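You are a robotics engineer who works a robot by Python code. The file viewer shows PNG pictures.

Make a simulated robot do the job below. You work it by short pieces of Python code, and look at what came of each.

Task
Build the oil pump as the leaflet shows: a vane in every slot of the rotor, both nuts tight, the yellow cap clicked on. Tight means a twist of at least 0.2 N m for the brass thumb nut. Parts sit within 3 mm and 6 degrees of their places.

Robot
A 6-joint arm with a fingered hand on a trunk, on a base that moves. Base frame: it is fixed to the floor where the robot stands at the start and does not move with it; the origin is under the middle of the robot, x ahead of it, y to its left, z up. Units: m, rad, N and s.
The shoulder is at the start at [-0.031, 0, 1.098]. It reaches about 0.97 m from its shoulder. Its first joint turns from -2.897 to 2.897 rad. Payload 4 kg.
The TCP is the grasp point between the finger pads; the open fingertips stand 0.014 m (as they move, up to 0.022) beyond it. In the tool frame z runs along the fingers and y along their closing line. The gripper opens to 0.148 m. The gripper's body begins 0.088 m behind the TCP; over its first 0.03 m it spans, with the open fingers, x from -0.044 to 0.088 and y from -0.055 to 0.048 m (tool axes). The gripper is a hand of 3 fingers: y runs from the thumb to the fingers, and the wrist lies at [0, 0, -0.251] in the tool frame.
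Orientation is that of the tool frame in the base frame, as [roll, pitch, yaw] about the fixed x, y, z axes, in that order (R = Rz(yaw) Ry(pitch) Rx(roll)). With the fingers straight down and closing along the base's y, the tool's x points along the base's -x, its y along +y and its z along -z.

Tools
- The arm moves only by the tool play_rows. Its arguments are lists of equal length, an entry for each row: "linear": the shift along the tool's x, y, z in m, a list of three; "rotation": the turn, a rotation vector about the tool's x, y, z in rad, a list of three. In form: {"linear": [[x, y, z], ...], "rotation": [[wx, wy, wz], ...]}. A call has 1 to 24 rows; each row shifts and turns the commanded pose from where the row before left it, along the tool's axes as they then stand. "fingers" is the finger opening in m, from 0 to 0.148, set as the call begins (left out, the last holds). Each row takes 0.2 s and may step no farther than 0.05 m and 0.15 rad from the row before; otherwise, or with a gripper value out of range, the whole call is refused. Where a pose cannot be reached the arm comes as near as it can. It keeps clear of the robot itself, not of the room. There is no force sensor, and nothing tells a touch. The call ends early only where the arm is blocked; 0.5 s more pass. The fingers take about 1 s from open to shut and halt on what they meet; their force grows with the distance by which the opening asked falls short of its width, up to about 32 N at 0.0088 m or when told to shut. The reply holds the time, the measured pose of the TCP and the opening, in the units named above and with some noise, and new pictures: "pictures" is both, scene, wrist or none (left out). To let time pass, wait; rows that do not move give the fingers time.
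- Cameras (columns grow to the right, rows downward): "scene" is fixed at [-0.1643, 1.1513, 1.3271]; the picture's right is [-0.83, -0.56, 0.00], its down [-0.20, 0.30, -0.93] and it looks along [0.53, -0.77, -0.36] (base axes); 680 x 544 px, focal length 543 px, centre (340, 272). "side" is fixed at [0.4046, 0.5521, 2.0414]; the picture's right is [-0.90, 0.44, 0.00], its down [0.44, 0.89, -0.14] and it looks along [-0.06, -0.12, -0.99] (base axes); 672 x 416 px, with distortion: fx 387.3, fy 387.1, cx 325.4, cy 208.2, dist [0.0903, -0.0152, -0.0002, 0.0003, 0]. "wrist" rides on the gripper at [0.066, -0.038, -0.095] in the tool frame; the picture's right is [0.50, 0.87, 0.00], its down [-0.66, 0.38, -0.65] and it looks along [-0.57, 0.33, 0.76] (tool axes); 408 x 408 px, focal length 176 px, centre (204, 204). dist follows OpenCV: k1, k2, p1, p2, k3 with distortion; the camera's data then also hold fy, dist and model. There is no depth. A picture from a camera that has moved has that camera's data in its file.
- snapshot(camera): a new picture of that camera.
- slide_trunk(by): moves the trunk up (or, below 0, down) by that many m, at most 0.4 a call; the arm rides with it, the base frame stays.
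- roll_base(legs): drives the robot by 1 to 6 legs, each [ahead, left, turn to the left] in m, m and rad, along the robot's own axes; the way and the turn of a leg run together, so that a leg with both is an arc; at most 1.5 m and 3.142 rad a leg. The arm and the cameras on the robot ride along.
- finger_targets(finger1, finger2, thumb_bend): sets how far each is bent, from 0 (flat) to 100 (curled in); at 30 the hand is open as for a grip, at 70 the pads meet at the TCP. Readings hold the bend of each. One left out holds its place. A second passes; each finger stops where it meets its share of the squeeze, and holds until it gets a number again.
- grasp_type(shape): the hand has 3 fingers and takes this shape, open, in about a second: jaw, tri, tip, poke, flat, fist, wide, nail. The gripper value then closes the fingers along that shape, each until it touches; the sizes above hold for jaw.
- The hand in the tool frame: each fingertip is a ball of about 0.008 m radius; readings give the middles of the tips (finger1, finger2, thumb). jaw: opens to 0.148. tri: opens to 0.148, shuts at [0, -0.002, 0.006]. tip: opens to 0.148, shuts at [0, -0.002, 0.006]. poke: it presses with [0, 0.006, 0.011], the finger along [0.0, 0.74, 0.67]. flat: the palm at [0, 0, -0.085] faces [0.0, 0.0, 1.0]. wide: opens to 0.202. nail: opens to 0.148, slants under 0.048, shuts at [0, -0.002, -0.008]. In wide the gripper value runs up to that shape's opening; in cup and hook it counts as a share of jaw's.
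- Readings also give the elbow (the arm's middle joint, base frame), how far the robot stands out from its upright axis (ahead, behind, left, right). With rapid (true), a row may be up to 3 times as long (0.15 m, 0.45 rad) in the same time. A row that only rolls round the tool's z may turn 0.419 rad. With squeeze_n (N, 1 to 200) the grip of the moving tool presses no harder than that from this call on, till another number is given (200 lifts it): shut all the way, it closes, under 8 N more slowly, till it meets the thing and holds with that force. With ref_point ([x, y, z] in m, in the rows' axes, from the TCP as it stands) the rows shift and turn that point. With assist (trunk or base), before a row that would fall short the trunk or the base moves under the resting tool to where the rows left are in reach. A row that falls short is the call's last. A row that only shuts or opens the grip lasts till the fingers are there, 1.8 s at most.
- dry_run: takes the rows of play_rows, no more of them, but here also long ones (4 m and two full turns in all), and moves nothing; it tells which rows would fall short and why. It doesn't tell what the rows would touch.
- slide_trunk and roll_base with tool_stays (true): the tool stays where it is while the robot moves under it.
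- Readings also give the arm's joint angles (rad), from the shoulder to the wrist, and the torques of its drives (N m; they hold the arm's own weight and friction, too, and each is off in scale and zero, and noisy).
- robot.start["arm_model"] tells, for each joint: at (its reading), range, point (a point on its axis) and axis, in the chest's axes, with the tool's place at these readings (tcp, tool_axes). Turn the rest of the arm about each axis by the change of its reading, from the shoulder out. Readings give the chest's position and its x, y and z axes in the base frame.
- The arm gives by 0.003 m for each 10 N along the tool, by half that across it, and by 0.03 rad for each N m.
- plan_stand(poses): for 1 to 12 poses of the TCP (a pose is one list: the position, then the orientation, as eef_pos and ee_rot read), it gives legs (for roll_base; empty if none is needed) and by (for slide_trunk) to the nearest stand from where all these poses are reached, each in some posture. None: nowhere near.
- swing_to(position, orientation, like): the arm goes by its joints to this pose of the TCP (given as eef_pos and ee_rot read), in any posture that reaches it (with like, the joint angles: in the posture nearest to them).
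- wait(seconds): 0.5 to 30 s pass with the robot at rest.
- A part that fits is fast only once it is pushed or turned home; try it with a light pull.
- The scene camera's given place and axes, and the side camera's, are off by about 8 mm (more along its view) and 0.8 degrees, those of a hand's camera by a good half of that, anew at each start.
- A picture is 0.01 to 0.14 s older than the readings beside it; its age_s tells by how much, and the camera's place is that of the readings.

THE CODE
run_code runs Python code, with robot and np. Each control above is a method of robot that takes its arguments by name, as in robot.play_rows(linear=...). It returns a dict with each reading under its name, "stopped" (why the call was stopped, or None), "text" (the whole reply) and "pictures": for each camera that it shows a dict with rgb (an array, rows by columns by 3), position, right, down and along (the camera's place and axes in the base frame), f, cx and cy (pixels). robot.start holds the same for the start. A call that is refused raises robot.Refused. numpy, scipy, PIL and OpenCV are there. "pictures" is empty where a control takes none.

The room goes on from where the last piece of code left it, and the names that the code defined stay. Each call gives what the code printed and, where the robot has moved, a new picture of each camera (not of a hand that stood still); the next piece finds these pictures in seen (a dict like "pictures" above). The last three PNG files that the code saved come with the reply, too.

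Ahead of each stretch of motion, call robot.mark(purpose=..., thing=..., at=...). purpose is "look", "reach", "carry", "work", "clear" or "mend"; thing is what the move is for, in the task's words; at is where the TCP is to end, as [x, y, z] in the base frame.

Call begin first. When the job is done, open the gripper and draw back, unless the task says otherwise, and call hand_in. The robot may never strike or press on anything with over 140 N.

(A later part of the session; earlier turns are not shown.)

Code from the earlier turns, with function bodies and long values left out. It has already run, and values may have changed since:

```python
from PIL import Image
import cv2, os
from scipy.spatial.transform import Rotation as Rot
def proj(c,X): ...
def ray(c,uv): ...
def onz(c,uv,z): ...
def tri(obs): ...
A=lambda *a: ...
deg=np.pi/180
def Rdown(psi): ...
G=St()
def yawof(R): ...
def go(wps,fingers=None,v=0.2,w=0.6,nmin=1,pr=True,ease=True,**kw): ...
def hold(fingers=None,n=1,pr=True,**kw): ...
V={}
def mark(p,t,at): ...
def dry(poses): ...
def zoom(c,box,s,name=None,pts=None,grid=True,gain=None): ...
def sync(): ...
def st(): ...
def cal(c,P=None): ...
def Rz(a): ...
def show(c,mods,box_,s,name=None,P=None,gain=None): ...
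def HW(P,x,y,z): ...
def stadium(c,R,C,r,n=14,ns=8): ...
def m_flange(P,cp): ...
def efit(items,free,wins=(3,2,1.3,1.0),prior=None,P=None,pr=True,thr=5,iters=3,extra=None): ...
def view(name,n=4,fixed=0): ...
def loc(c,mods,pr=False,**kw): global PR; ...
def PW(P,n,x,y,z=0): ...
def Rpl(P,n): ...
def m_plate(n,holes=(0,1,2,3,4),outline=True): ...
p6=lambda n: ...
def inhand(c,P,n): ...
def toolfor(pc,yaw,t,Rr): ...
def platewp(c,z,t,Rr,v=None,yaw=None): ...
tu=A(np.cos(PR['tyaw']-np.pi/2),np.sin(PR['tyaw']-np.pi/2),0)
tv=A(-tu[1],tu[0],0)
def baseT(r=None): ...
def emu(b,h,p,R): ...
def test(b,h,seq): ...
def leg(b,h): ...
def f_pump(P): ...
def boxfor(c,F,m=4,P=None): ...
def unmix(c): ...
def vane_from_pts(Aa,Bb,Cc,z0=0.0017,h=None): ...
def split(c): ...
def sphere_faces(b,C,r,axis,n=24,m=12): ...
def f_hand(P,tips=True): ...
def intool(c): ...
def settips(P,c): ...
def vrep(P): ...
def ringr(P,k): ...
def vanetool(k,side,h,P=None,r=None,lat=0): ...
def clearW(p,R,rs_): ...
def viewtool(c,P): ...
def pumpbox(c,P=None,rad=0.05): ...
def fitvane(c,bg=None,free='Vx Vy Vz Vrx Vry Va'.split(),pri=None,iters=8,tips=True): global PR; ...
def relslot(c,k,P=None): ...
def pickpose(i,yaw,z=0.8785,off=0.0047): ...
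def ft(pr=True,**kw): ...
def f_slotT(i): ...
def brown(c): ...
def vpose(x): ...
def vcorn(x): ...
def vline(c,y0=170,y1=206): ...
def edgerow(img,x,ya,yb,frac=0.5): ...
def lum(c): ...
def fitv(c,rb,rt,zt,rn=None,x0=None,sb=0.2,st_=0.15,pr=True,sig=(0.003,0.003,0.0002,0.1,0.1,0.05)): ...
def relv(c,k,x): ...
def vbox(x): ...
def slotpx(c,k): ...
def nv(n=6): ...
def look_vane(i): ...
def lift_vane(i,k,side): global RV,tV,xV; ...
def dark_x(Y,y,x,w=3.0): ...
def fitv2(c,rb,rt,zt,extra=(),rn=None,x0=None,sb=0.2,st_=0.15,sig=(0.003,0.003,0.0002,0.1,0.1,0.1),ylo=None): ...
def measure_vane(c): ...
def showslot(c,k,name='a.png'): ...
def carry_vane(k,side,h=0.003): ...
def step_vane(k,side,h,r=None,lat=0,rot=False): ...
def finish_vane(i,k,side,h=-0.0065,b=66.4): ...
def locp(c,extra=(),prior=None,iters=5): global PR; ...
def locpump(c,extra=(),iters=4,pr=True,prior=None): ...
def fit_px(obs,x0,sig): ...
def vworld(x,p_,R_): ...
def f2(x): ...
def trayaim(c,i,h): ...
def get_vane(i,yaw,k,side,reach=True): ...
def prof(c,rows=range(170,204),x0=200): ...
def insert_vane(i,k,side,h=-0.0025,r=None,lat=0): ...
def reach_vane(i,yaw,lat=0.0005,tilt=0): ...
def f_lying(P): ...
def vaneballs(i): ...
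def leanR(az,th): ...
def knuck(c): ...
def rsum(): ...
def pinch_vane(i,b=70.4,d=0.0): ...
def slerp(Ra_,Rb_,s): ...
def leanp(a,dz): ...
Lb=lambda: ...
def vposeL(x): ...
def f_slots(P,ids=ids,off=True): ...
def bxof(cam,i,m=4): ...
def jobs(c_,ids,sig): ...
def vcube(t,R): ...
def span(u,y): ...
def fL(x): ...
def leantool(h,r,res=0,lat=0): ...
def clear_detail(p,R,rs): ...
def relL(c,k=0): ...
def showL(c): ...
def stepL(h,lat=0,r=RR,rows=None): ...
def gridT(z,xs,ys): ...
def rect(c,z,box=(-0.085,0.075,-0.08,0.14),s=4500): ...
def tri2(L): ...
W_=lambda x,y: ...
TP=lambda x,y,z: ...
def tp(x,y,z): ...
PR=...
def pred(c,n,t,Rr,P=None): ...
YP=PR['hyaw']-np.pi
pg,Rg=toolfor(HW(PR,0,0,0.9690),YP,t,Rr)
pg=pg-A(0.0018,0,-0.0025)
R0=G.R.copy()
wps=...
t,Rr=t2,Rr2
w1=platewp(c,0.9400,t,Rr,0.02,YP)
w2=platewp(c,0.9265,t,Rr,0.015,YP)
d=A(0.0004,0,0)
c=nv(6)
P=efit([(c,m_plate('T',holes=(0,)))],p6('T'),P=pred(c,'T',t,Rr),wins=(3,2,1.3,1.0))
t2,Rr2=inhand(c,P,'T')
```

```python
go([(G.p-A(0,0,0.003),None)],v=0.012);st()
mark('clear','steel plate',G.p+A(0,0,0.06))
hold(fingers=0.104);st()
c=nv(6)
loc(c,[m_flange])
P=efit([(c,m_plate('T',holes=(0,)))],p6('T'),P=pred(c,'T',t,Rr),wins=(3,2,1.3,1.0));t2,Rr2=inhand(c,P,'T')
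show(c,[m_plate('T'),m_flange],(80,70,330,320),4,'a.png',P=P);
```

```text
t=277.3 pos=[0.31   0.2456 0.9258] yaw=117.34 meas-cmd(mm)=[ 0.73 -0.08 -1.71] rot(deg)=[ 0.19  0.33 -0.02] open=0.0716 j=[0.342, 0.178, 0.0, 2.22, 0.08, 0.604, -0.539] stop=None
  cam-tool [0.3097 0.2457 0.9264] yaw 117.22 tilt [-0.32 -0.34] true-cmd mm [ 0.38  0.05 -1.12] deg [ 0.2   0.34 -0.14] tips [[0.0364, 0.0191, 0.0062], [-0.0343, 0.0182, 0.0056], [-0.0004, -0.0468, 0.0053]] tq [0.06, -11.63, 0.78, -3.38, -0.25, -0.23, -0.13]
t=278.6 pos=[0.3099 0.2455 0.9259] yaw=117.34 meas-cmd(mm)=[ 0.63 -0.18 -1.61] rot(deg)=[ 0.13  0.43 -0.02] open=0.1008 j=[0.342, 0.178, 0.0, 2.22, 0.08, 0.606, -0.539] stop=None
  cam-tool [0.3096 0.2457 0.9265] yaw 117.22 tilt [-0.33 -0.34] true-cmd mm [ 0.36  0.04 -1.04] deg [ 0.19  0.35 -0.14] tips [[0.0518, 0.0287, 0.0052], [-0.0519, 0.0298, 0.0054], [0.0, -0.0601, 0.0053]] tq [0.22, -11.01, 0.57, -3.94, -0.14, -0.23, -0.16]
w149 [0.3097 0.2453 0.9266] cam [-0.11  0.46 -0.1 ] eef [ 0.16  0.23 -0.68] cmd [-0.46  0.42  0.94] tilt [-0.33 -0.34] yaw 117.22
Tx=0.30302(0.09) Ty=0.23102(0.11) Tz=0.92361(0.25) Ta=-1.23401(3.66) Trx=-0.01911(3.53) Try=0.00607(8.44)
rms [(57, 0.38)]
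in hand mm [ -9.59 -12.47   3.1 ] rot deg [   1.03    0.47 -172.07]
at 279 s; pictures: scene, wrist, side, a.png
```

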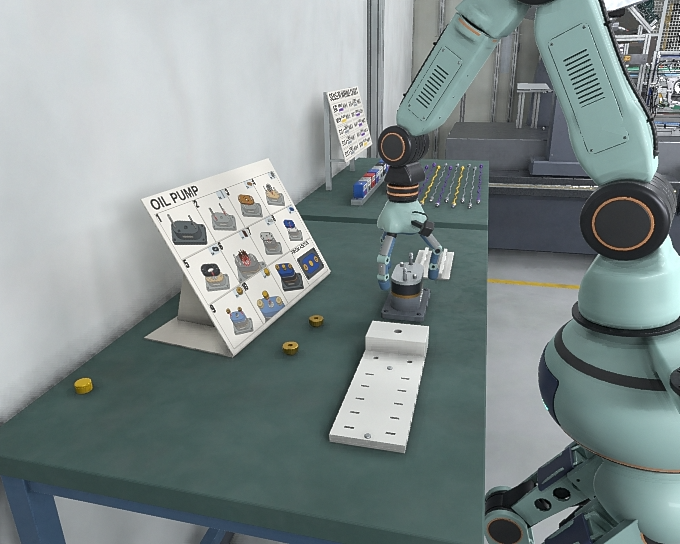

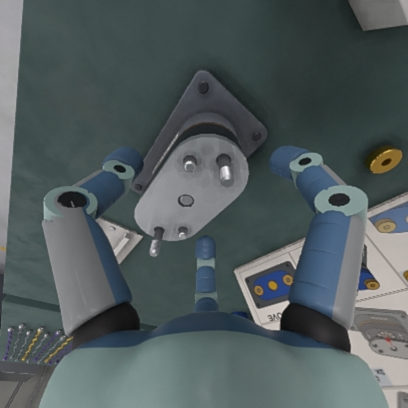

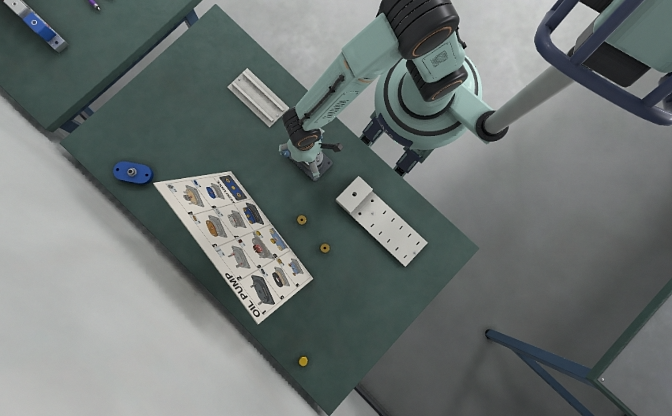

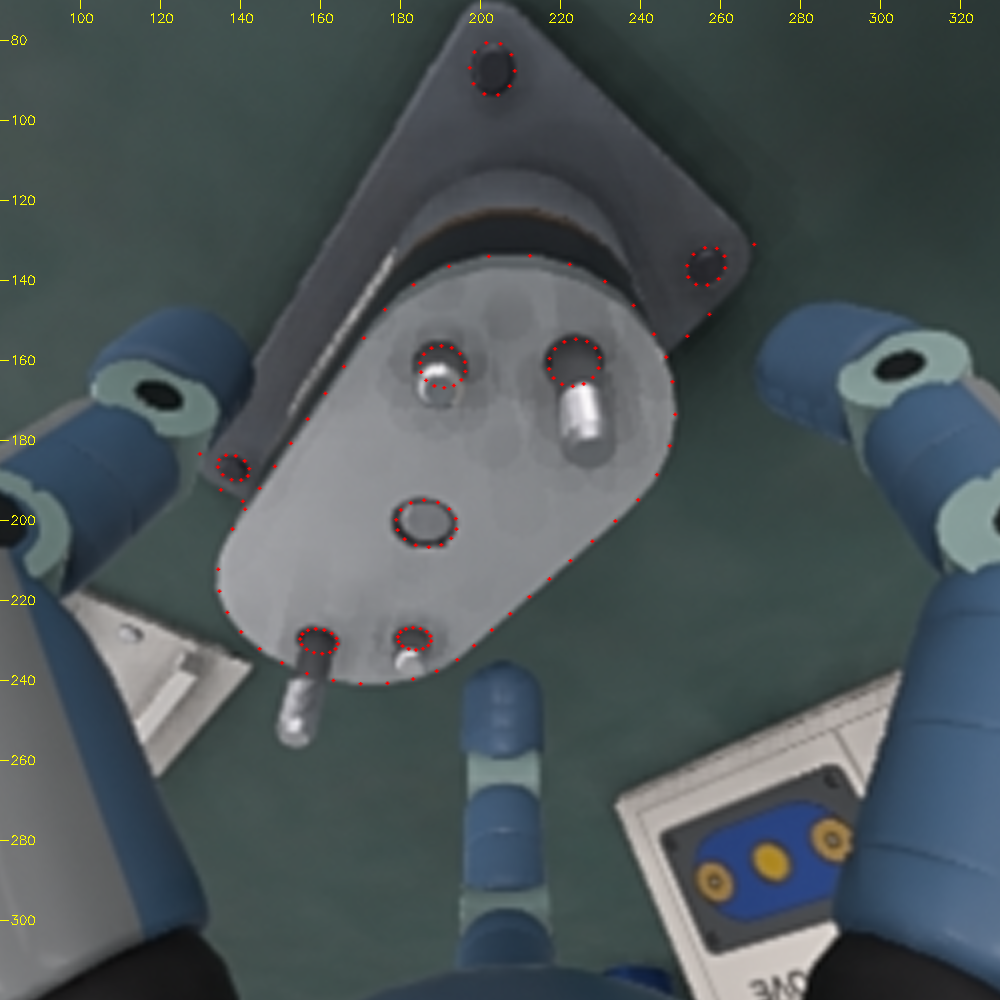

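```python
PR.update({k:P[k] for k in p6('T')})
c=view('w150',n=4,fixed=12);G.n=150
zoom(c['D'],(100,145,180,205),12,'a.png');
print(tu,tv)
```

```text
[0.9434 0.3316 0.    ] [-0.3316  0.9434  0.    ]
at 279 s; pictures: a.png
```

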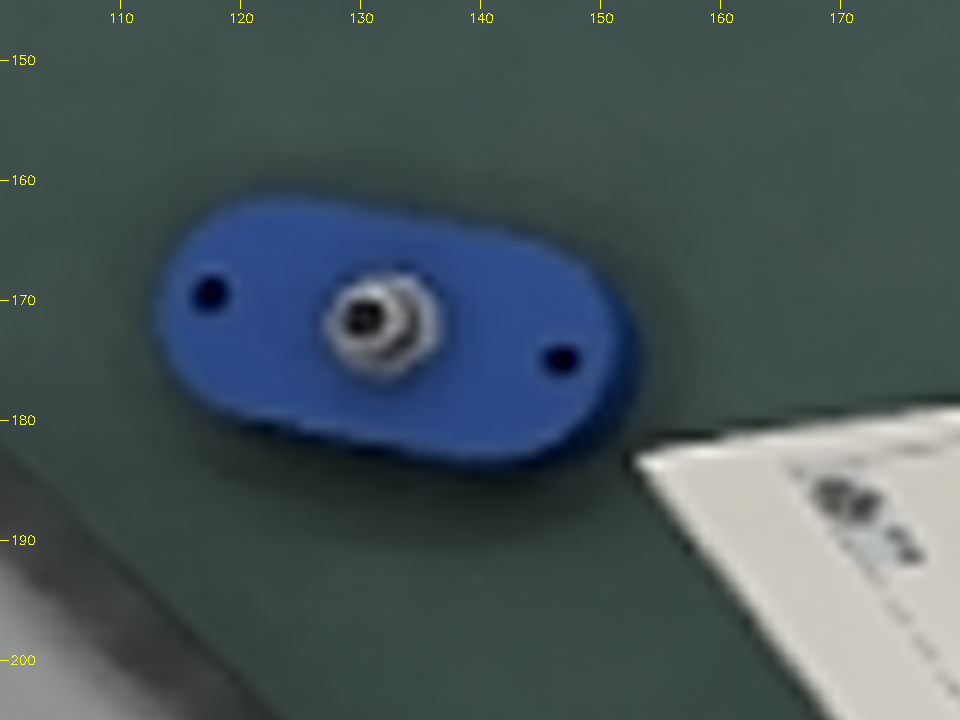

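```python
D=cal(c['D'])
for z in (0.865,0.87,0.875):
    a=onz(D,(117.5,169.5),z);b=onz(D,(146.8,175.0),z);print(z,((a+b)/2).round(4),np.linalg.norm(a-b).round(4),np.degrees(np.arctan2(*(a-b)[1::-1])).round(1))
X=(a+b)/2
L=[]
for n,cc in V.items():
    if n[0]=='w' and 'f32' in cc:
        cam=cal(cc);u=proj(cam,X)[0]
        if 15<u[0]<393 and 15<u[1]<393:
            i,j=int(u[1]),int(u[0]);pa=cc['f32'][i-8:i+9,j-8:j+9];bl=((pa[...,2]>pa[...,0]*2.2)&(pa[...,2]>pa[...,1]*1.7)).mean()
            if bl>0.3: L.append((n,u.round(0),round(bl,2),cam['position'].round(2)))
for l in L: print(l)
```

```text
0.865 [0.8051 0.0396 0.865 ] 0.0886 -37.4
0.87 [0.8034 0.0417 0.87  ] 0.0883 -37.4
0.875 [0.8017 0.0439 0.875 ] 0.0879 -37.4
at 279 s; pictures: none, as the robot has not moved
```

```python
L=[]
for n,cc in V.items():
    if n[0]=='w' and 'f32' in cc:
        cam=cal(cc);u=proj(cam,X)[0]
        if 15<u[0]<393 and 15<u[1]<393:
            i,j=int(u[1]),int(u[0]);pa=cc['f32'][i-14:i+15,j-14:j+15];bl=((pa[...,2]>pa[...,0]*2.0)&(pa[...,2]>pa[...,1]*1.55)).sum()
            L.append((bl,n,u.round(0),cam['position'].round(2)))
L.sort(key=lambda l:-l[0])
for l in L[:12]: print(l)
ims=[zoom(V[l[1]],(l[2][0]-25,l[2][1]-25,l[2][0]+25,l[2][1]+25),6,pts=proj(cal(V[l[1]]),X)) for l in L[:8]]
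Image.fromarray(np.vstack([np.hstack(ims[:4]),np.hstack(ims[4:8])])).save('a.png')
```

```text
(np.int64(336), 'w101', array([361., 269.]), array([0.27, 0.3 , 1.04]))
(np.int64(319), 'w102', array([343., 284.]), array([0.26, 0.3 , 1.04]))
(np.int64(310), 'w104', array([345., 287.]), array([0.26, 0.3 , 1.03]))
(np.int64(300), 'w103', array([344., 285.]), array([0.26, 0.3 , 1.04]))
(np.int64(251), 'w126', array([245., 308.]), array([0.24, 0.26, 1.05]))
(np.int64(241), 'w127', array([245., 309.]), array([0.24, 0.26, 1.04]))
(np.int64(240), 'w128', array([246., 310.]), array([0.24, 0.26, 1.04]))
(np.int64(237), 'w125', array([245., 307.]), array([0.24, 0.26, 1.05]))
(np.int64(226), 'w146', array([236., 310.]), array([0.23, 0.29, 1.08]))
(np.int64(191), 'w147', array([236., 318.]), array([0.24, 0.29, 1.06]))
(np.int64(105), 'w133', array([ 40., 344.]), array([0.07, 0.58, 1.02]))
(np.int64(86), 'w141', array([ 66., 330.]), array([ 0.31, -0.1 ,  0.98]))
at 279 s; pictures: a.png
```

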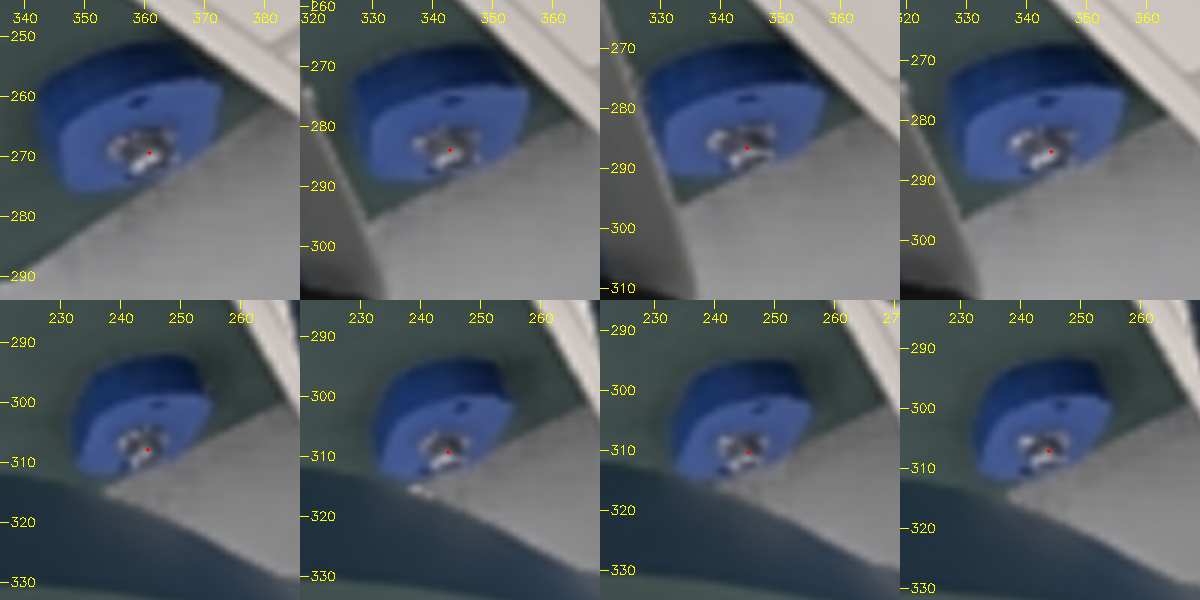

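```python
print(tri([(cal(V['w101']),(359,261)),(cal(V['w102']),(343,277.3)),(cal(V['w126']),(246.3,300.6)),(D,(146.8,175.0))]))
P=dict(PR);P.update(Cx=0.8045,Cy=0.0405,Cz=0.866,Ca=-37.4*deg,Crx=0.,Cry=0.,CC=0.027,CR=0.030,Ct=0.0155,Cr0=0.012,Cr1=0.0043,Cr2=0.004)
def m_cov(P,cp):
    o=m_plate('C',holes=(1,2))(P,cp)
    R=Rpl(P,'C');c_=PW(P,'C',0,0)
    if P.get('Cfront',1):
        for X,T in stadium(c_,R,P['CC'],P['CR']):
            nrm=np.cross(T,R[:,2]);nrm*=np.sign(((X-c_)*nrm).sum(1))[:,None];o.append((X,T,((cp-X)*nrm).sum(1)>0))
    return o
ims=[]
for cc,b in ((V['w101'],(335,240,385,290)),(V['w126'],(220,280,270,330)),(c['D'],(107,148,157,198))): ims.append(show(cc,[m_cov],b,8,P=P))
Image.fromarray(np.hstack(ims)).save('a.png')
def pose(p,yaw): return [*map(float,p),*Rot.from_matrix(Rdown(yaw*deg)).as_euler('xyz').tolist()]
for y in (142.6,-37.4):
    print(y,robot.plan_stand(poses=[pose((0.8045,0.0405,0.865),y),pose((0.8045,0.0405,0.93),y),pose((0.303,0.231,0.98),y-33),pose((0.303,0.231,0.935),y-33)])['text'])
    print(y,robot.plan_stand(poses=[pose((0.8045,0.0405,0.865),y),pose((0.8045,0.0405,0.93),y)])['text'])
```

```text
(array([0.7683, 0.0677, 0.8696]), [array([0.18, 0.54]), array([-0.39, -0.95]), array([0.31, 0.27]), array([-0.05, -0.19])])
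142.6 legs: [[0.225, -0.375, 0.0], [0.0, 0.0, 0.262]]
by: -0.2
142.6 legs: [[0.225, -0.375, 0.0], [0.0, 0.0, 0.262]]
by: -0.2
-37.4 legs: [[0.225, -0.375, 0.0], [0.0, 0.0, 0.262]]
by: -0.2
-37.4 legs: [[0.225, -0.375, 0.0], [0.0, 0.0, 0.262]]
by: -0.2
at 279 s; pictures: scene, wrist, side, a.png
```

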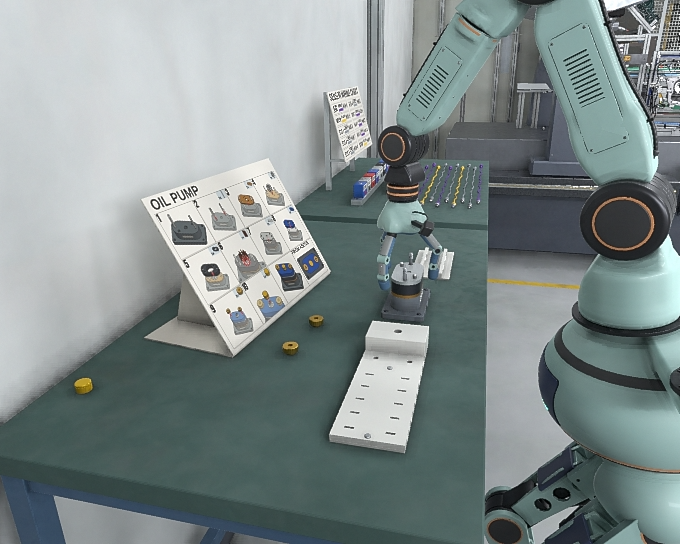

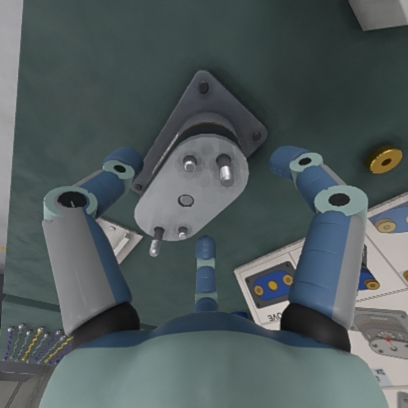

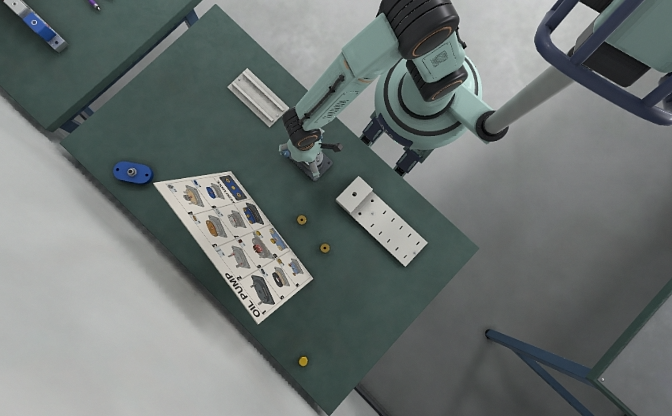

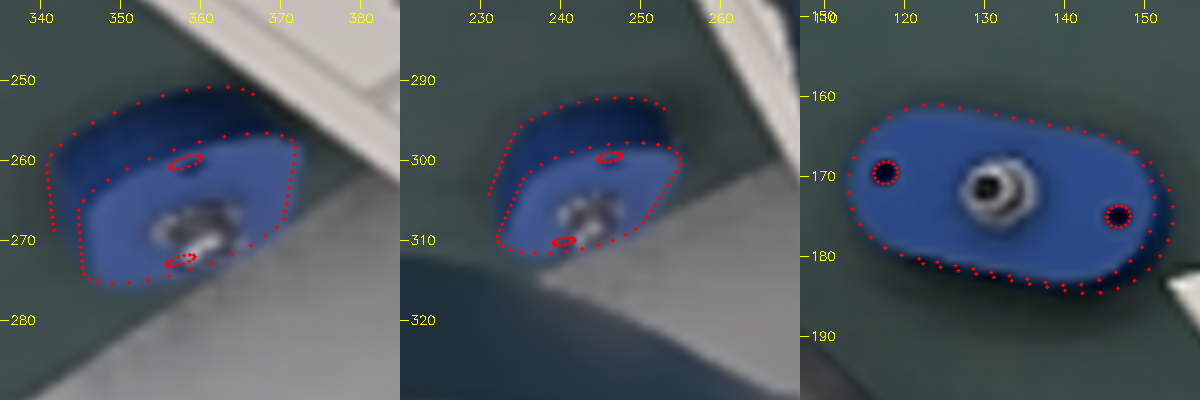

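```python
PR.update({k:v for k,v in P.items() if k[0]=='C'})
am=robot.start['arm_model'];print(am)
B=lambda u,v:tu*u+tv*v
for u in (0.06,0.08,0.10,0.12):
    b=B(u,-0.228);ps=[emu(b,0.341,p,Rdown(y*deg)) for p,y in [((0.6,0.0,0.98),60),((0.75,0.03,0.95),-37.4),((0.799,0.034,0.93),-37.4),((0.799,0.034,0.865),-37.4)]]
    ps=[(G.p+A(0.1,0,0.08),G.R)]+ps
    print(u,dry(ps)['text'])
```

```text
{'at': [-1.64375, 1.0472, 0.0, 0.6908, -0.15656, 1.41668, 0.09791], 'range': [[-2.86234, 2.86234], [-1.46608, 2.05949], [0.0, 0.0], [0.03491, 2.56563], [-2.86234, 2.86234], [-2.00713, 2.00713], [-3.00197, 3.00197]], 'point': [[0.03, 0.0, -0.1675], [0.03, 0.0, 0.0], [0.0229, 0.097, 0.0562], [0.005, 0.3424, 0.1542], [-0.0034, 0.4574, 0.1733], [-0.0203, 0.6885, 0.1342], [-0.0095, 0.6886, 0.065]], 'axis': [[0.0, 0.0, -1.0], [-0.9973, -0.0728, 0.0], [0.0, 0.0, 0.0], [-0.9973, -0.0728, 0.0], [-0.0718, 0.9834, -0.1665], [-0.9833, -0.0978, -0.1537], [0.1544, 0.0001, -0.988]], 'slides': [False, False, False, False, False, False, False], 'tcp': [0.0184, 0.6886, -0.1135], 'tool_axes': [[-0.988, 0.0, -0.1544], [0.0, 1.0, 0.0001], [0.1544, 0.0001, -0.988]]}
0.06 would fall short: row 4, 5 (row 4: the arm is stretched; short by 0.022 m and 0.0 rad; the last pose is in reach with the trunk moved by 0.05 m; with assist the robot looks for a place from which the rows are in reach)
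fingertips at the last pose, as now bent (base frame): [[0.649, 0.431, 0.856], [0.566, 0.493, 0.857], [0.661, 0.533, 0.856]]
0.08 every row is in reach
fingertips at the last pose, as now bent (base frame): [[0.63, 0.424, 0.856], [0.547, 0.486, 0.857], [0.643, 0.526, 0.856]]
0.1 every row is in reach
fingertips at the last pose, as now bent (base frame): [[0.611, 0.417, 0.856], [0.528, 0.479, 0.857], [0.624, 0.52, 0.856]]
0.12 every row is in reach
fingertips at the last pose, as now bent (base frame): [[0.593, 0.411, 0.856], [0.509, 0.473, 0.857], [0.605, 0.513, 0.856]]
at 279 s; pictures: scene, wrist, side
```

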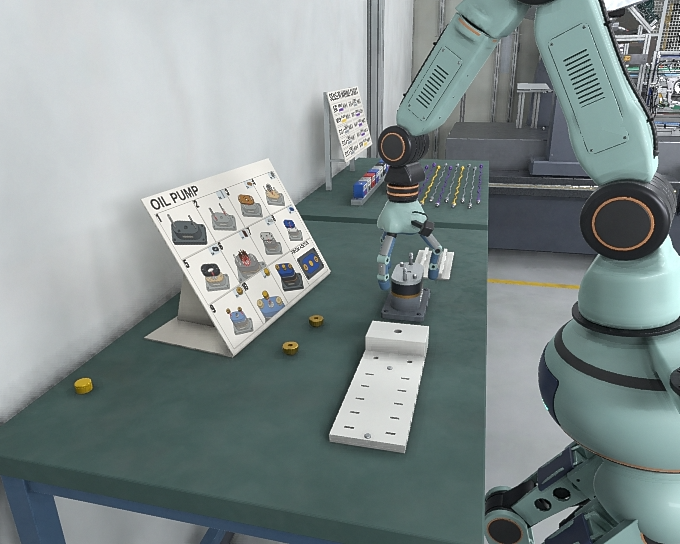

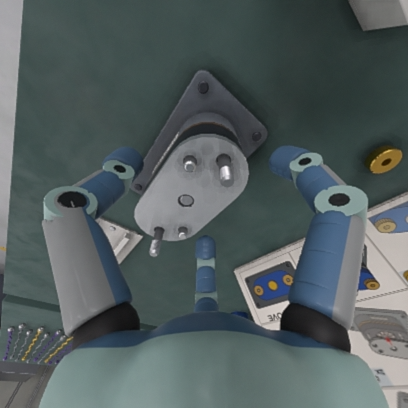

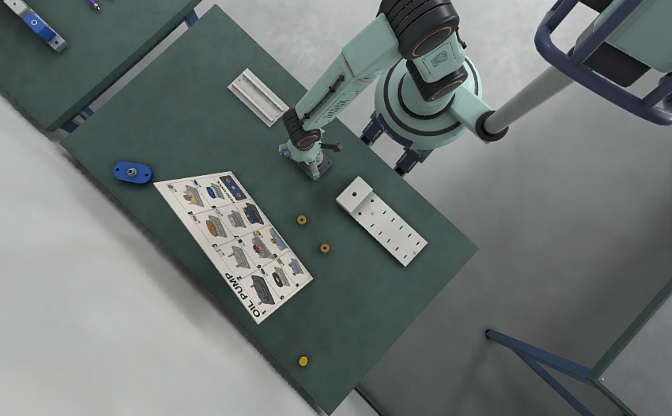

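```python
print(robot.start['stands out'], robot.start['eef_pos'])
last=None
for n,cc in V.items():
    r=cc.get('r')
    if r and 'stands out' in r:
        s=(tuple(r['stands out']),tuple(r['robot x, y, heading']))
        if last is None or np.abs(np.array(s[0])-last).max()>0.04: print(n,s,r['eef_pos'],r['chest position'],r['trunk travel left (down, up)']);last=np.array(s[0])
print(list(V)[:12])
Image.fromarray(cv2.resize(robot.start['pictures']['side']['rgb'],None,fx=2,fy=2,interpolation=cv2.INTER_CUBIC)).save('a.png')
Image.fromarray(cv2.resize(robot.start['pictures']['scene']['rgb'],None,fx=1.7,fy=1.7,interpolation=cv2.INTER_CUBIC)).save('b.png')
Image.fromarray(cv2.resize(robot.start['pictures']['wrist']['rgb'],None,fx=2,fy=2,interpolation=cv2.INTER_CUBIC)).save('c.png')
```

```text
[0.26, 0.293, 0.741, 0.26] [-0.0598, 0.6878, 0.987]
start ((0.26, 0.293, 0.741, 0.26), (0.0018, -0.0007, 0.003)) [-0.0598, 0.6878, 0.987] [-0.0599, -0.0, 1.1019] [-0.25, 0.067]
tray1 ((0.26, 0.293, 0.674, 0.26), (0.0018, -0.0007, 0.003)) [0.0111, 0.6218, 0.9839] [-0.0602, 0.0004, 1.1018] [-0.25, 0.067]
tray2 ((0.26, 0.293, 0.595, 0.26), (0.0018, -0.0007, 0.003)) [0.1408, 0.538, 0.9746] [-0.06, 0.0001, 1.1018] [-0.25, 0.067]
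aboveB ((0.26, 0.293, 0.508, 0.26), (0.0018, -0.0007, 0.003)) [0.1867, 0.4458, 0.9678] [-0.0599, 0.0001, 1.1019] [-0.25, 0.067]
overN ((0.336, 0.293, 0.337, 0.26), (0.0018, -0.0007, 0.003)) [0.2748, 0.2526, 0.9784] [-0.0599, -0.0, 1.1018] [-0.25, 0.067]
aboveA ((0.289, 0.293, 0.561, 0.26), (0.0018, -0.0007, 0.003)) [0.2379, 0.4663, 0.9648] [-0.0593, -0.0, 1.1025] [-0.25, 0.067]
overF ((0.388, 0.293, 0.337, 0.26), (0.0018, -0.0007, 0.003)) [0.3282, 0.2107, 0.9726] [-0.0594, 0.0001, 1.1025] [-0.25, 0.067]
aboveR ((0.309, 0.293, 0.491, 0.26), (0.0018, -0.0007, 0.003)) [0.2367, 0.4134, 0.9404] [-0.0594, -0.0, 1.1025] [-0.25, 0.067]
overBore ((0.379, 0.293, 0.337, 0.26), (0.0018, -0.0007, 0.003)) [0.3101, 0.2375, 0.955] [-0.0592, 0.0002, 1.1025] [-0.25, 0.067]
aboveC ((0.711, 0.293, 0.357, 0.26), (-0.0403, 0.2546, 0.341)) [0.4663, 0.7015, 0.9116] [-0.0987, 0.232, 1.1029] [-0.25, 0.067]
overC1 ((0.395, 0.293, 0.337, 0.26), (-0.0403, 0.2546, 0.341)) [0.318, 0.2327, 0.9853] [-0.0984, 0.232, 1.1029] [-0.25, 0.067]
w61 ((0.441, 0.293, 0.337, 0.26), (-0.0403, 0.2546, 0.341)) [0.219, 0.5126, 0.904] [-0.0991, 0.2326, 1.1024] [-0.25, 0.067]
w65 ((0.375, 0.293, 0.337, 0.26), (-0.0403, 0.2546, 0.341)) [0.2951, 0.2131, 0.9452] [-0.0991, 0.2326, 1.1024] [-0.25, 0.067]
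w78 ((0.439, 0.293, 0.337, 0.26), (-0.0403, 0.2546, 0.341)) [0.2041, 0.5465, 0.8781] [-0.0991, 0.2327, 1.1024] [-0.25, 0.067]
w81 ((0.37, 0.293, 0.337, 0.26), (-0.0403, 0.2546, 0.341)) [0.2847, 0.2461, 0.9446] [-0.0991, 0.2326, 1.1024] [-0.25, 0.067]
w87 ((0.431, 0.293, 0.337, 0.26), (-0.0403, 0.2546, 0.341)) [0.3096, 0.2387, 0.9454] [-0.0991, 0.2326, 1.1024] [-0.25, 0.067]
w101 ((0.362, 0.293, 0.337, 0.26), (-0.0403, 0.2546, 0.341)) [0.3078, 0.213, 0.9449] [-0.0991, 0.2326, 1.1024] [-0.25, 0.067]
w111 ((0.432, 0.293, 0.337, 0.26), (-0.0403, 0.2546, 0.341)) [0.1925, 0.612, 0.8767] [-0.0991, 0.2326, 1.1024] [-0.25, 0.067]
w115 ((0.376, 0.293, 0.356, 0.26), (-0.0403, 0.2546, 0.341)) [0.1276, 0.6274, 0.8767] [-0.0991, 0.2326, 1.1024] [-0.25, 0.067]
w118 ((0.423, 0.293, 0.337, 0.26), (-0.0403, 0.2546, 0.341)) [0.3205, 0.2316, 0.9461] [-0.0991, 0.2326, 1.1024] [-0.25, 0.067]
w130 ((0.364, 0.293, 0.371, 0.26), (-0.0403, 0.2546, 0.341)) [0.1514, 0.5876, 0.8927] [-0.0992, 0.2327, 1.1024] [-0.25, 0.067]
w140 ((0.392, 0.293, 0.337, 0.551), (-0.0403, 0.2546, 0.341)) [0.4038, -0.0765, 0.8728] [-0.0991, 0.2325, 1.1024] [-0.25, 0.067]
w141 ((0.369, 0.293, 0.337, 0.497), (-0.0403, 0.2546, 0.341)) [0.3635, -0.0334, 0.8723] [-0.0991, 0.2326, 1.1024] [-0.25, 0.067]
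w146 ((0.385, 0.293, 0.337, 0.26), (-0.0403, 0.2546, 0.341)) [0.3082, 0.2444, 0.9729] [-0.099, 0.2327, 1.1024] [-0.25, 0.067]
['start', 'tray1', 'tray2', 'aboveB', 'atB', 'gripB', 'overN', 'overN2', 'inN1', 'inN2', 'inN3', 'inN4']
at 279 s; pictures: a.png, b.png, c.png
```

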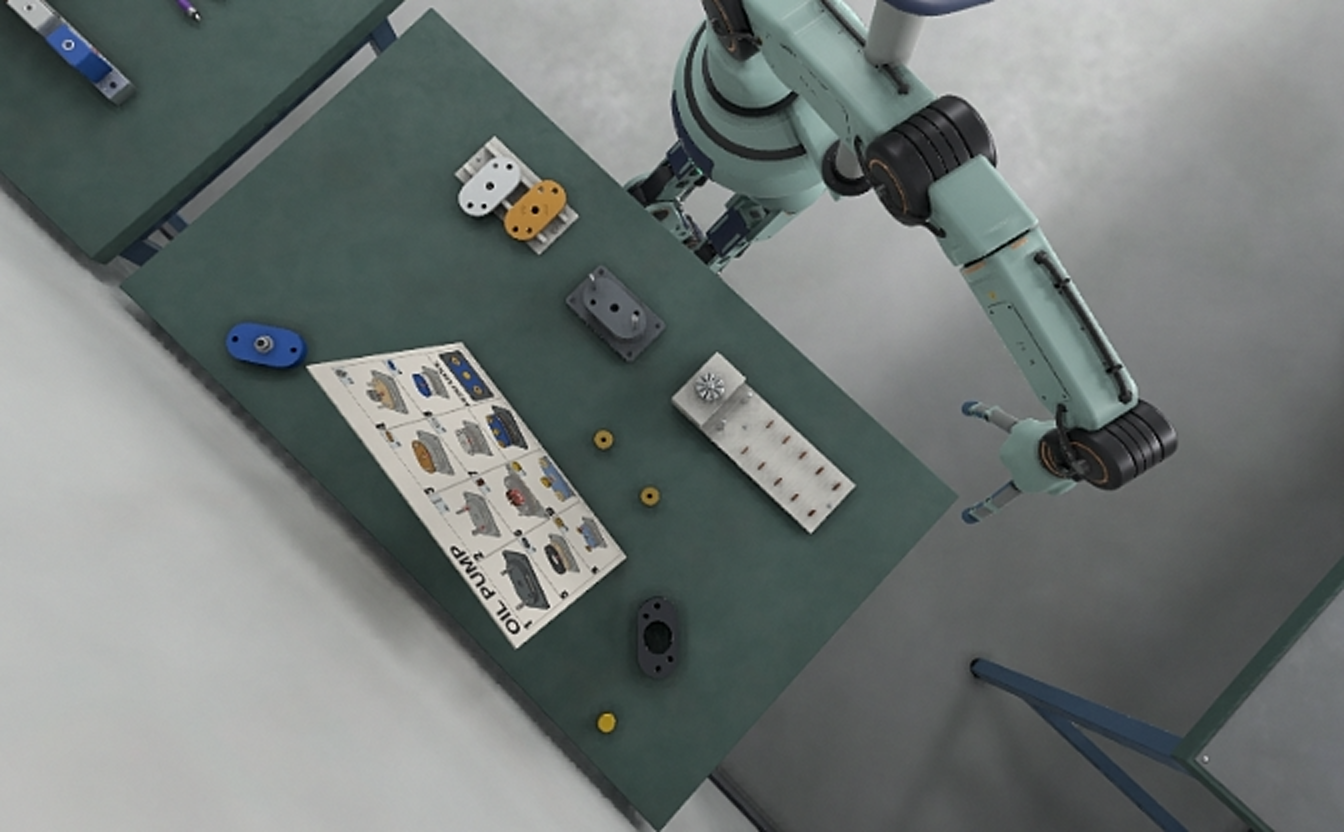

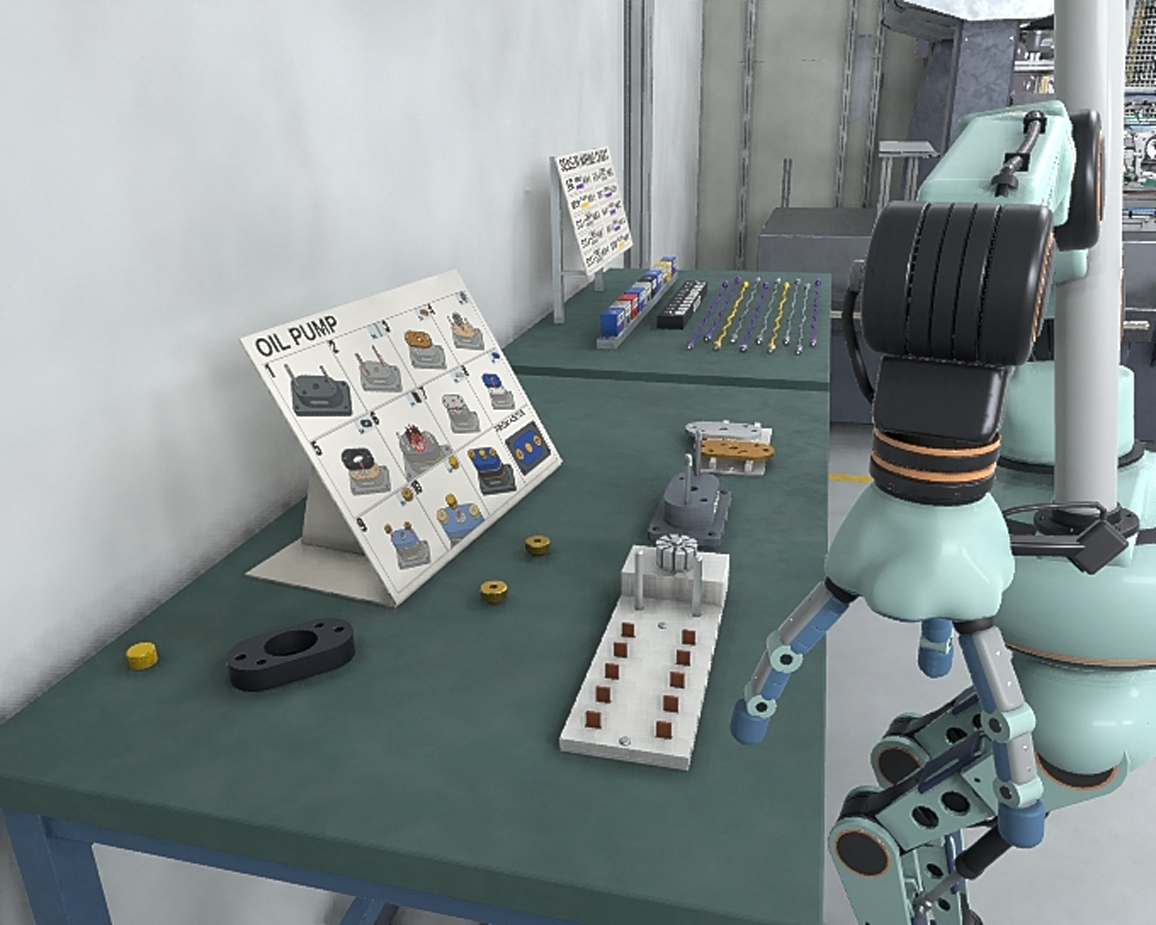

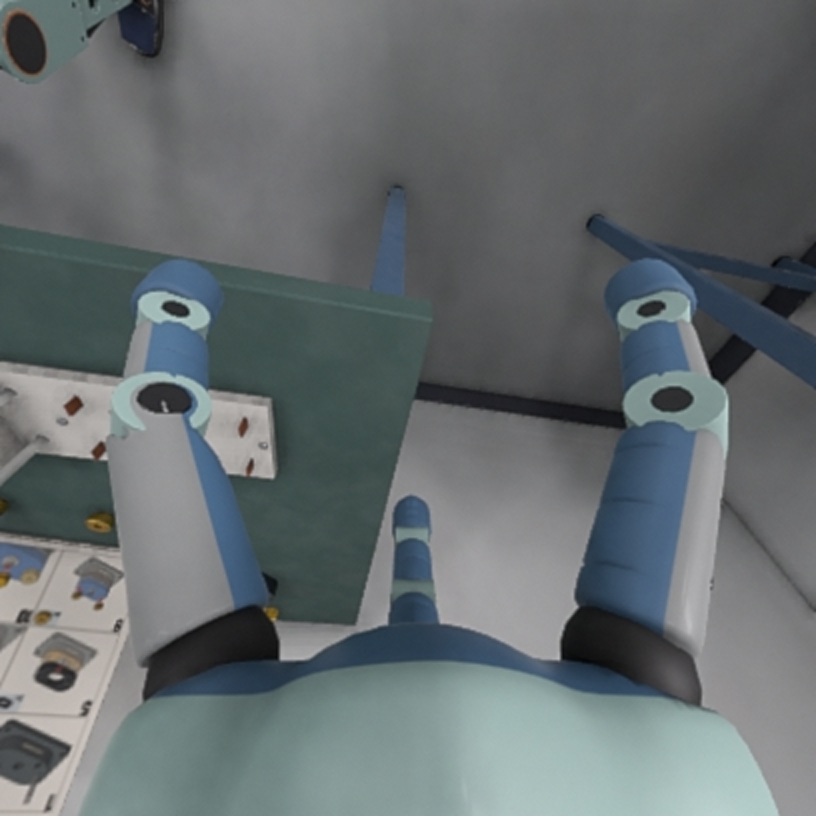

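```python
W0=cal(V['start']);UV=lambda X:np.round([X@tu,X@tv,X[2]],3)
print('left front foot',UV(onz(W0,(198,95),0)),'other table foot',UV(onz(W0,(298,111),0)),'robot foot',UV(onz(W0,(73,26),0.03)),'knee')
print('other foot (side)',UV(onz(D,(488,334),0)),'other corner',UV(onz(D,(591,380),0.85)), 'corner',UV(onz(D,(479,248),0.85)),UV(onz(D,(215,4),0.85)),UV(onz(D,(330,416),0.85)),UV(onz(D,(60,143),0.85)))
S=cal(c['S'])
print('cap',UV(onz(D,(303.3,361),0.864)))
b0,h0=baseT()
for d in np.arange(0.68,0.86,0.015):
    p=b0+Rz(h0)@A(d,0,0)+A(0,0,0.865)
    ps=[(G.p+A(0.1,0,0.08),G.R),(p+A(-0.1,0,0.08),Rdown(20*deg)),(p,Rdown(20*deg))]
    print(round(d,3),dry(ps)['text'].split('\n')[0][:260])
```

```text
left front foot [0.26  0.654 0.   ] other table foot [0.233 1.221 0.   ] robot foot [0.103 0.089 0.03 ] knee
other foot (side) [0.246 1.215 0.   ] other corner [0.274 1.147 0.85 ] corner [0.205 0.691 0.85 ] [ 0.206 -0.457  0.85 ] [0.861 0.694 0.85 ] [ 0.862 -0.457  0.85 ]
cap [0.808 0.535 0.864]
0.68 every row is in reach
0.695 would fall short: row 3 (row 3: the arm is stretched; short by 0.005 m and 0.0 rad; the last pose is in reach with the trunk moved by 0.05 m; with assist the robot looks for a place from which the rows are in reach)
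0.71 would fall short: row 3 (row 3: the arm is stretched; short by 0.025 m and 0.0 rad; no clear posture reaches the last pose from here; it does with the base 0.1 m ahead and 0.0 to the left; it does with the tool turned by [0.471, -0.227, 0.0] rad about the base
0.725 would fall short: row 3 (row 3: the arm is stretched; short by 0.045 m and 0.0 rad; no clear posture reaches the last pose from here; it does with the base 0.1 m ahead and 0.0 to the left; it does with the tool turned by [0.175, -0.489, 0.0] rad about the base
0.74 would fall short: row 3 (row 3: the arm is stretched; short by 0.068 m and 0.0 rad; no clear posture reaches the last pose from here; it does with the base 0.1 m ahead and 0.0 to the left; it does with the tool turned by [0.175, -0.489, 0.0] rad about the base
0.755 would fall short: row 3 (row 3: the arm is stretched; short by 0.091 m and 0.0 rad; no clear posture reaches the last pose from here; it does with the base 0.2 m ahead and 0.0 to the left; it does with the tool turned by [0.175, -0.489, 0.0] rad about the base
0.77 would fall short: row 3 (row 3: the arm is stretched; short by 0.114 m and 0.0 rad; no clear posture reaches the last pose from here; it does with the base 0.2 m ahead and 0.0 to the left; with assist the robot looks for a place from which the rows are in reac
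0.785 would fall short: row 2, 3 (row 2: the arm is stretched; short by 0.008 m and 0.035 rad; no clear posture reaches the last pose from here; it does with the base 0.2 m ahead and 0.0 to the left; with assist the robot looks for a place from which the rows are in
0.8 would fall short: row 2, 3 (row 2: the arm is stretched; short by 0.026 m and 0.122 rad; no clear posture reaches the last pose from here; it does with the base 0.2 m ahead and 0.0 to the left; with assist the robot looks for a place from which the rows are in
0.815 would fall short: row 2, 3 (row 2: the arm is stretched; short by 0.045 m and 0.209 rad; no clear posture reaches the last pose from here; it does with the base 0.2 m ahead and 0.0 to the left; with assist the robot looks for a place from which the rows are in
0.83 would fall short: row 2, 3 (row 2: the arm is stretched; short by 0.063 m and 0.279 rad; no clear posture reaches the last pose from here; it does with the base 0.2 m ahead and 0.0 to the left; with assist the robot looks for a place from which the rows are in
0.845 would fall short: row 2, 3 (row 2: the arm is stretched; short by 0.081 m and 0.349 rad; no clear posture reaches the last pose from here; it does with the base 0.3 m ahead and 0.0 to the left; with assist the robot looks for a place from which the rows are in
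at 279 s; pictures: scene, wrist, side
```

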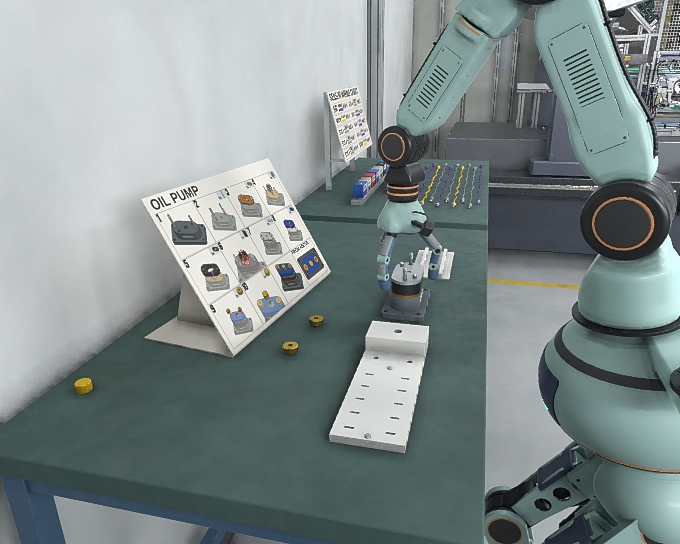

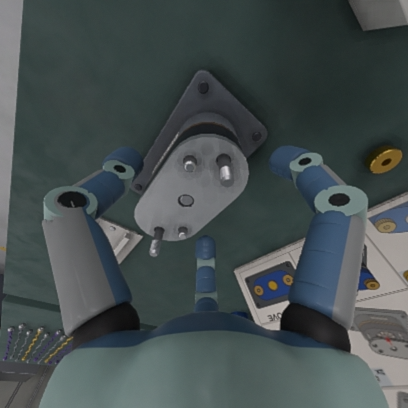

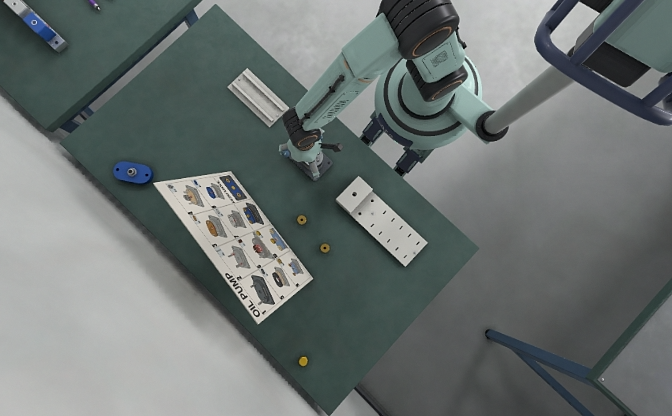

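```python
def onv(cam,uv,v):
    d=ray(cam,uv);return cam['position']+d*(v-cam['position']@tv)/(d@tv)
zoom(c['S'],(470,150,680,544),2.6,'a.png')
print(UV(b0))
for uv in [(539,370),(541,352),(548,335),(556,325),(545,400),(552,420),(578,260)]: print(uv,UV(onv(S,uv,b0@tv)))
for uv in [(483,520),(500,510),(540,480)]: print(uv,UV(onv(S,uv,b0@tv+0.12)))
for b in (B(0.10,-0.125),B(0.095,-0.14)):
  for y in (-37.4,142.6):
    print(y,test(b,0.341,[((0.36,0.2,1.0),117),((0.5,0.05,1.0),(117+y)/2),((0.72,0.02,0.95),y),((0.799,0.034,0.92),y),((0.799,0.034,0.865),y)]))
```

```text
[0.046 0.254 0.   ]
(539, 370) [0.111 0.254 0.813]
(541, 352) [0.111 0.254 0.848]
(548, 335) [0.104 0.254 0.882]
(556, 325) [0.094 0.254 0.902]
(545, 400) [0.094 0.254 0.753]
(552, 420) [0.078 0.254 0.713]
(578, 260) [0.075 0.254 1.02 ]
(483, 520) [0.186 0.374 0.572]
(500, 510) [0.16  0.374 0.601]
(540, 480) [0.104 0.374 0.677]
-37.4 ('every row is in reach', [[-0.56, 0.07, 0.0, 2.12, -0.11, 0.83, 0.5, np.float64(0.0)], [-0.01, 0.11, 0.0, 2.02, -0.0, 0.85, 1.23, np.float64(0.0)], [0.16, 0.67, 0.0, 1.22, 0.03, 1.1, 2.39, np.float64(0.0)], [0.16, 1.02, 0.0, 0.61, 0.03, 1.36, 2.4, np.float64(0.0)], [0.16, 1.08, 0.0, 0.65, 0.03, 1.26, 2.4, np.float64(0.0)]])
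142.6 ('every row is in reach', [[-0.56, 0.07, 0.0, 2.12, -0.11, 0.83, 0.5, np.float64(0.0)], [-0.01, 0.11, 0.0, 2.02, -0.0, 0.85, -0.34, np.float64(0.0)], [0.16, 0.67, 0.0, 1.22, 0.03, 1.1, -0.75, np.float64(0.0)], [0.16, 1.02, 0.0, 0.6, 0.03, 1.36, -0.74, np.float64(0.0)], [0.16, 1.08, 0.0, 0.65, 0.03, 1.26, -0.74, np.float64(0.0)]])
-37.4 ('every row is in reach', [[-0.58, 0.1, 0.0, 2.08, -0.11, 0.84, 0.52, np.float64(0.0)], [-0.05, 0.13, 0.0, 2.0, -0.01, 0.86, 1.28, np.float64(0.0)], [0.13, 0.68, 0.0, 1.2, 0.02, 1.11, 2.42, np.float64(0.0)], [0.14, 1.04, 0.0, 0.56, 0.02, 1.38, 2.43, np.float64(0.0)], [0.14, 1.1, 0.0, 0.61, 0.02, 1.28, 2.42, np.float64(0.0)]])
142.6 ('every row is in reach', [[-0.58, 0.1, 0.0, 2.08, -0.11, 0.84, 0.52, np.float64(0.0)], [-0.05, 0.13, 0.0, 2.0, -0.01, 0.86, -0.29, np.float64(0.0)], [0.13, 0.68, 0.0, 1.2, 0.02, 1.11, -0.72, np.float64(0.0)], [0.14, 1.04, 0.0, 0.56, 0.02, 1.38, -0.72, np.float64(0.0)], [0.14, 1.1, 0.0, 0.61, 0.02, 1.28, -0.72, np.float64(0.0)]])
at 279 s; pictures: scene, wrist, side, a.png
```

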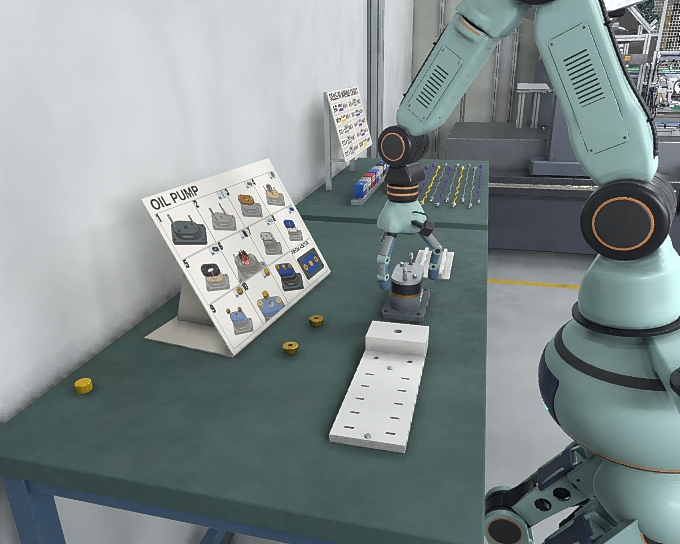

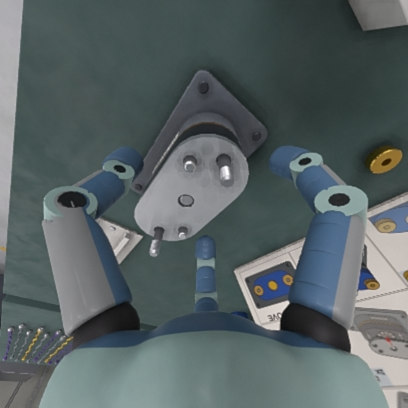

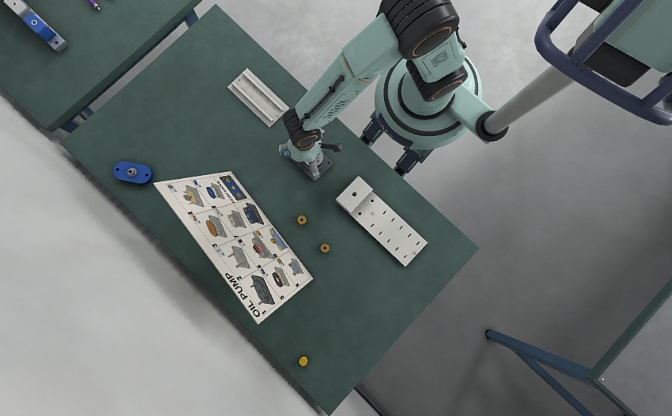

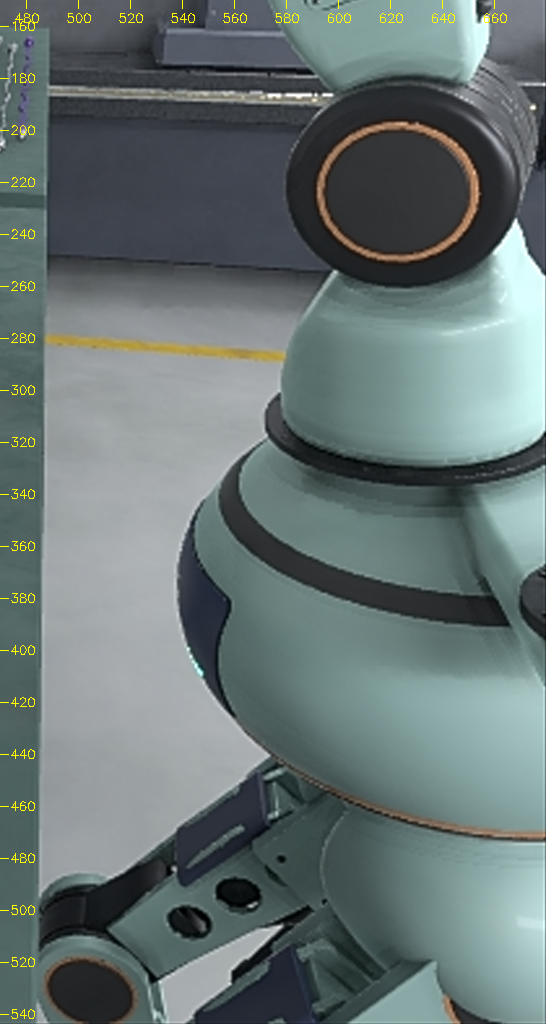

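```python
print('wall',UV(onz(D,(355,388),0)),UV(onz(D,(378,412),0)))
p=G.p+A(0.012,-0.012,0.07)
mark('clear','steel plate',p)
go([(G.p+A(0,0,0.045),None),(p,Rdown(122*deg))],v=0.15);st()
b=B(0.103,-0.13);L=leg(b,0.341);print(L)
mark('reach','cover',A(0.804,0.041,0.865))
r=robot.roll_base(legs=[L]);G.r=r;print(r['text']);sync()
print(UV(baseT()[0]),UV(G.p))
c=nv(4)
```

```text
wall [0.896 0.915 0.   ] [0.897 1.068 0.   ]
t=280.1 pos=[0.3219 0.2338 0.9954] yaw=122.33 meas-cmd(mm)=[ 0.63  0.12 -2.11] rot(deg)=[-0.    0.11  0.33] open=0.1008 j=[0.389, 0.066, 0.0, 2.119, 0.08, 0.817, -0.661] stop=None
  cam-tool [0.3215 0.234  0.9962] yaw 122.34 tilt [-0.17  0.01] true-cmd mm [ 0.26  0.3  -1.32] deg [0.01 0.17 0.34] tips [[0.0518, 0.0287, 0.0052], [-0.0519, 0.0298, 0.0054], [0.0, -0.0601, 0.0053]] tq [-0.11, -10.5, 0.64, -5.04, -0.25, -0.14, -0.13]
[0.055445343836766046, -0.3837246293760403, 0.0]
clock: 284.2
eef_pos: [0.5011, -0.1108, 0.9963]
ee_rot: [-3.138, -0.001, 2.135]
opening: 0.1008
shape: jaw
bend: [42.0, 42.0, 43.0]
fingertips: [[0.0518, 0.0287, 0.0052], [-0.0519, 0.0298, 0.0054], [0.0, -0.0601, 0.0053]]
joint angles: [0.389, 0.068, 0.0, 2.117, 0.079, 0.817, -0.66]
joint torques: [0.35, -10.12, 0.72, -4.98, -0.11, -0.18, -0.19]
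elbow: [0.2272, -0.0847, 1.456]
trunk travel left (down, up): [-0.25, 0.067]
robot x, y, heading: [0.1376, -0.0916, 0.34]
stands out: [0.398, 0.293, 0.337, 0.26]
chest position: [0.0829, -0.1103, 1.1031]
chest axes: [[0.9308, 0.3314, -0.1542], [-0.3354, 0.9421, 0.0003], [0.1454, 0.0515, 0.988]]
[ 0.099 -0.132  0.   ] [ 0.437 -0.271  0.996]
at 284 s; pictures: scene, wrist, side
```

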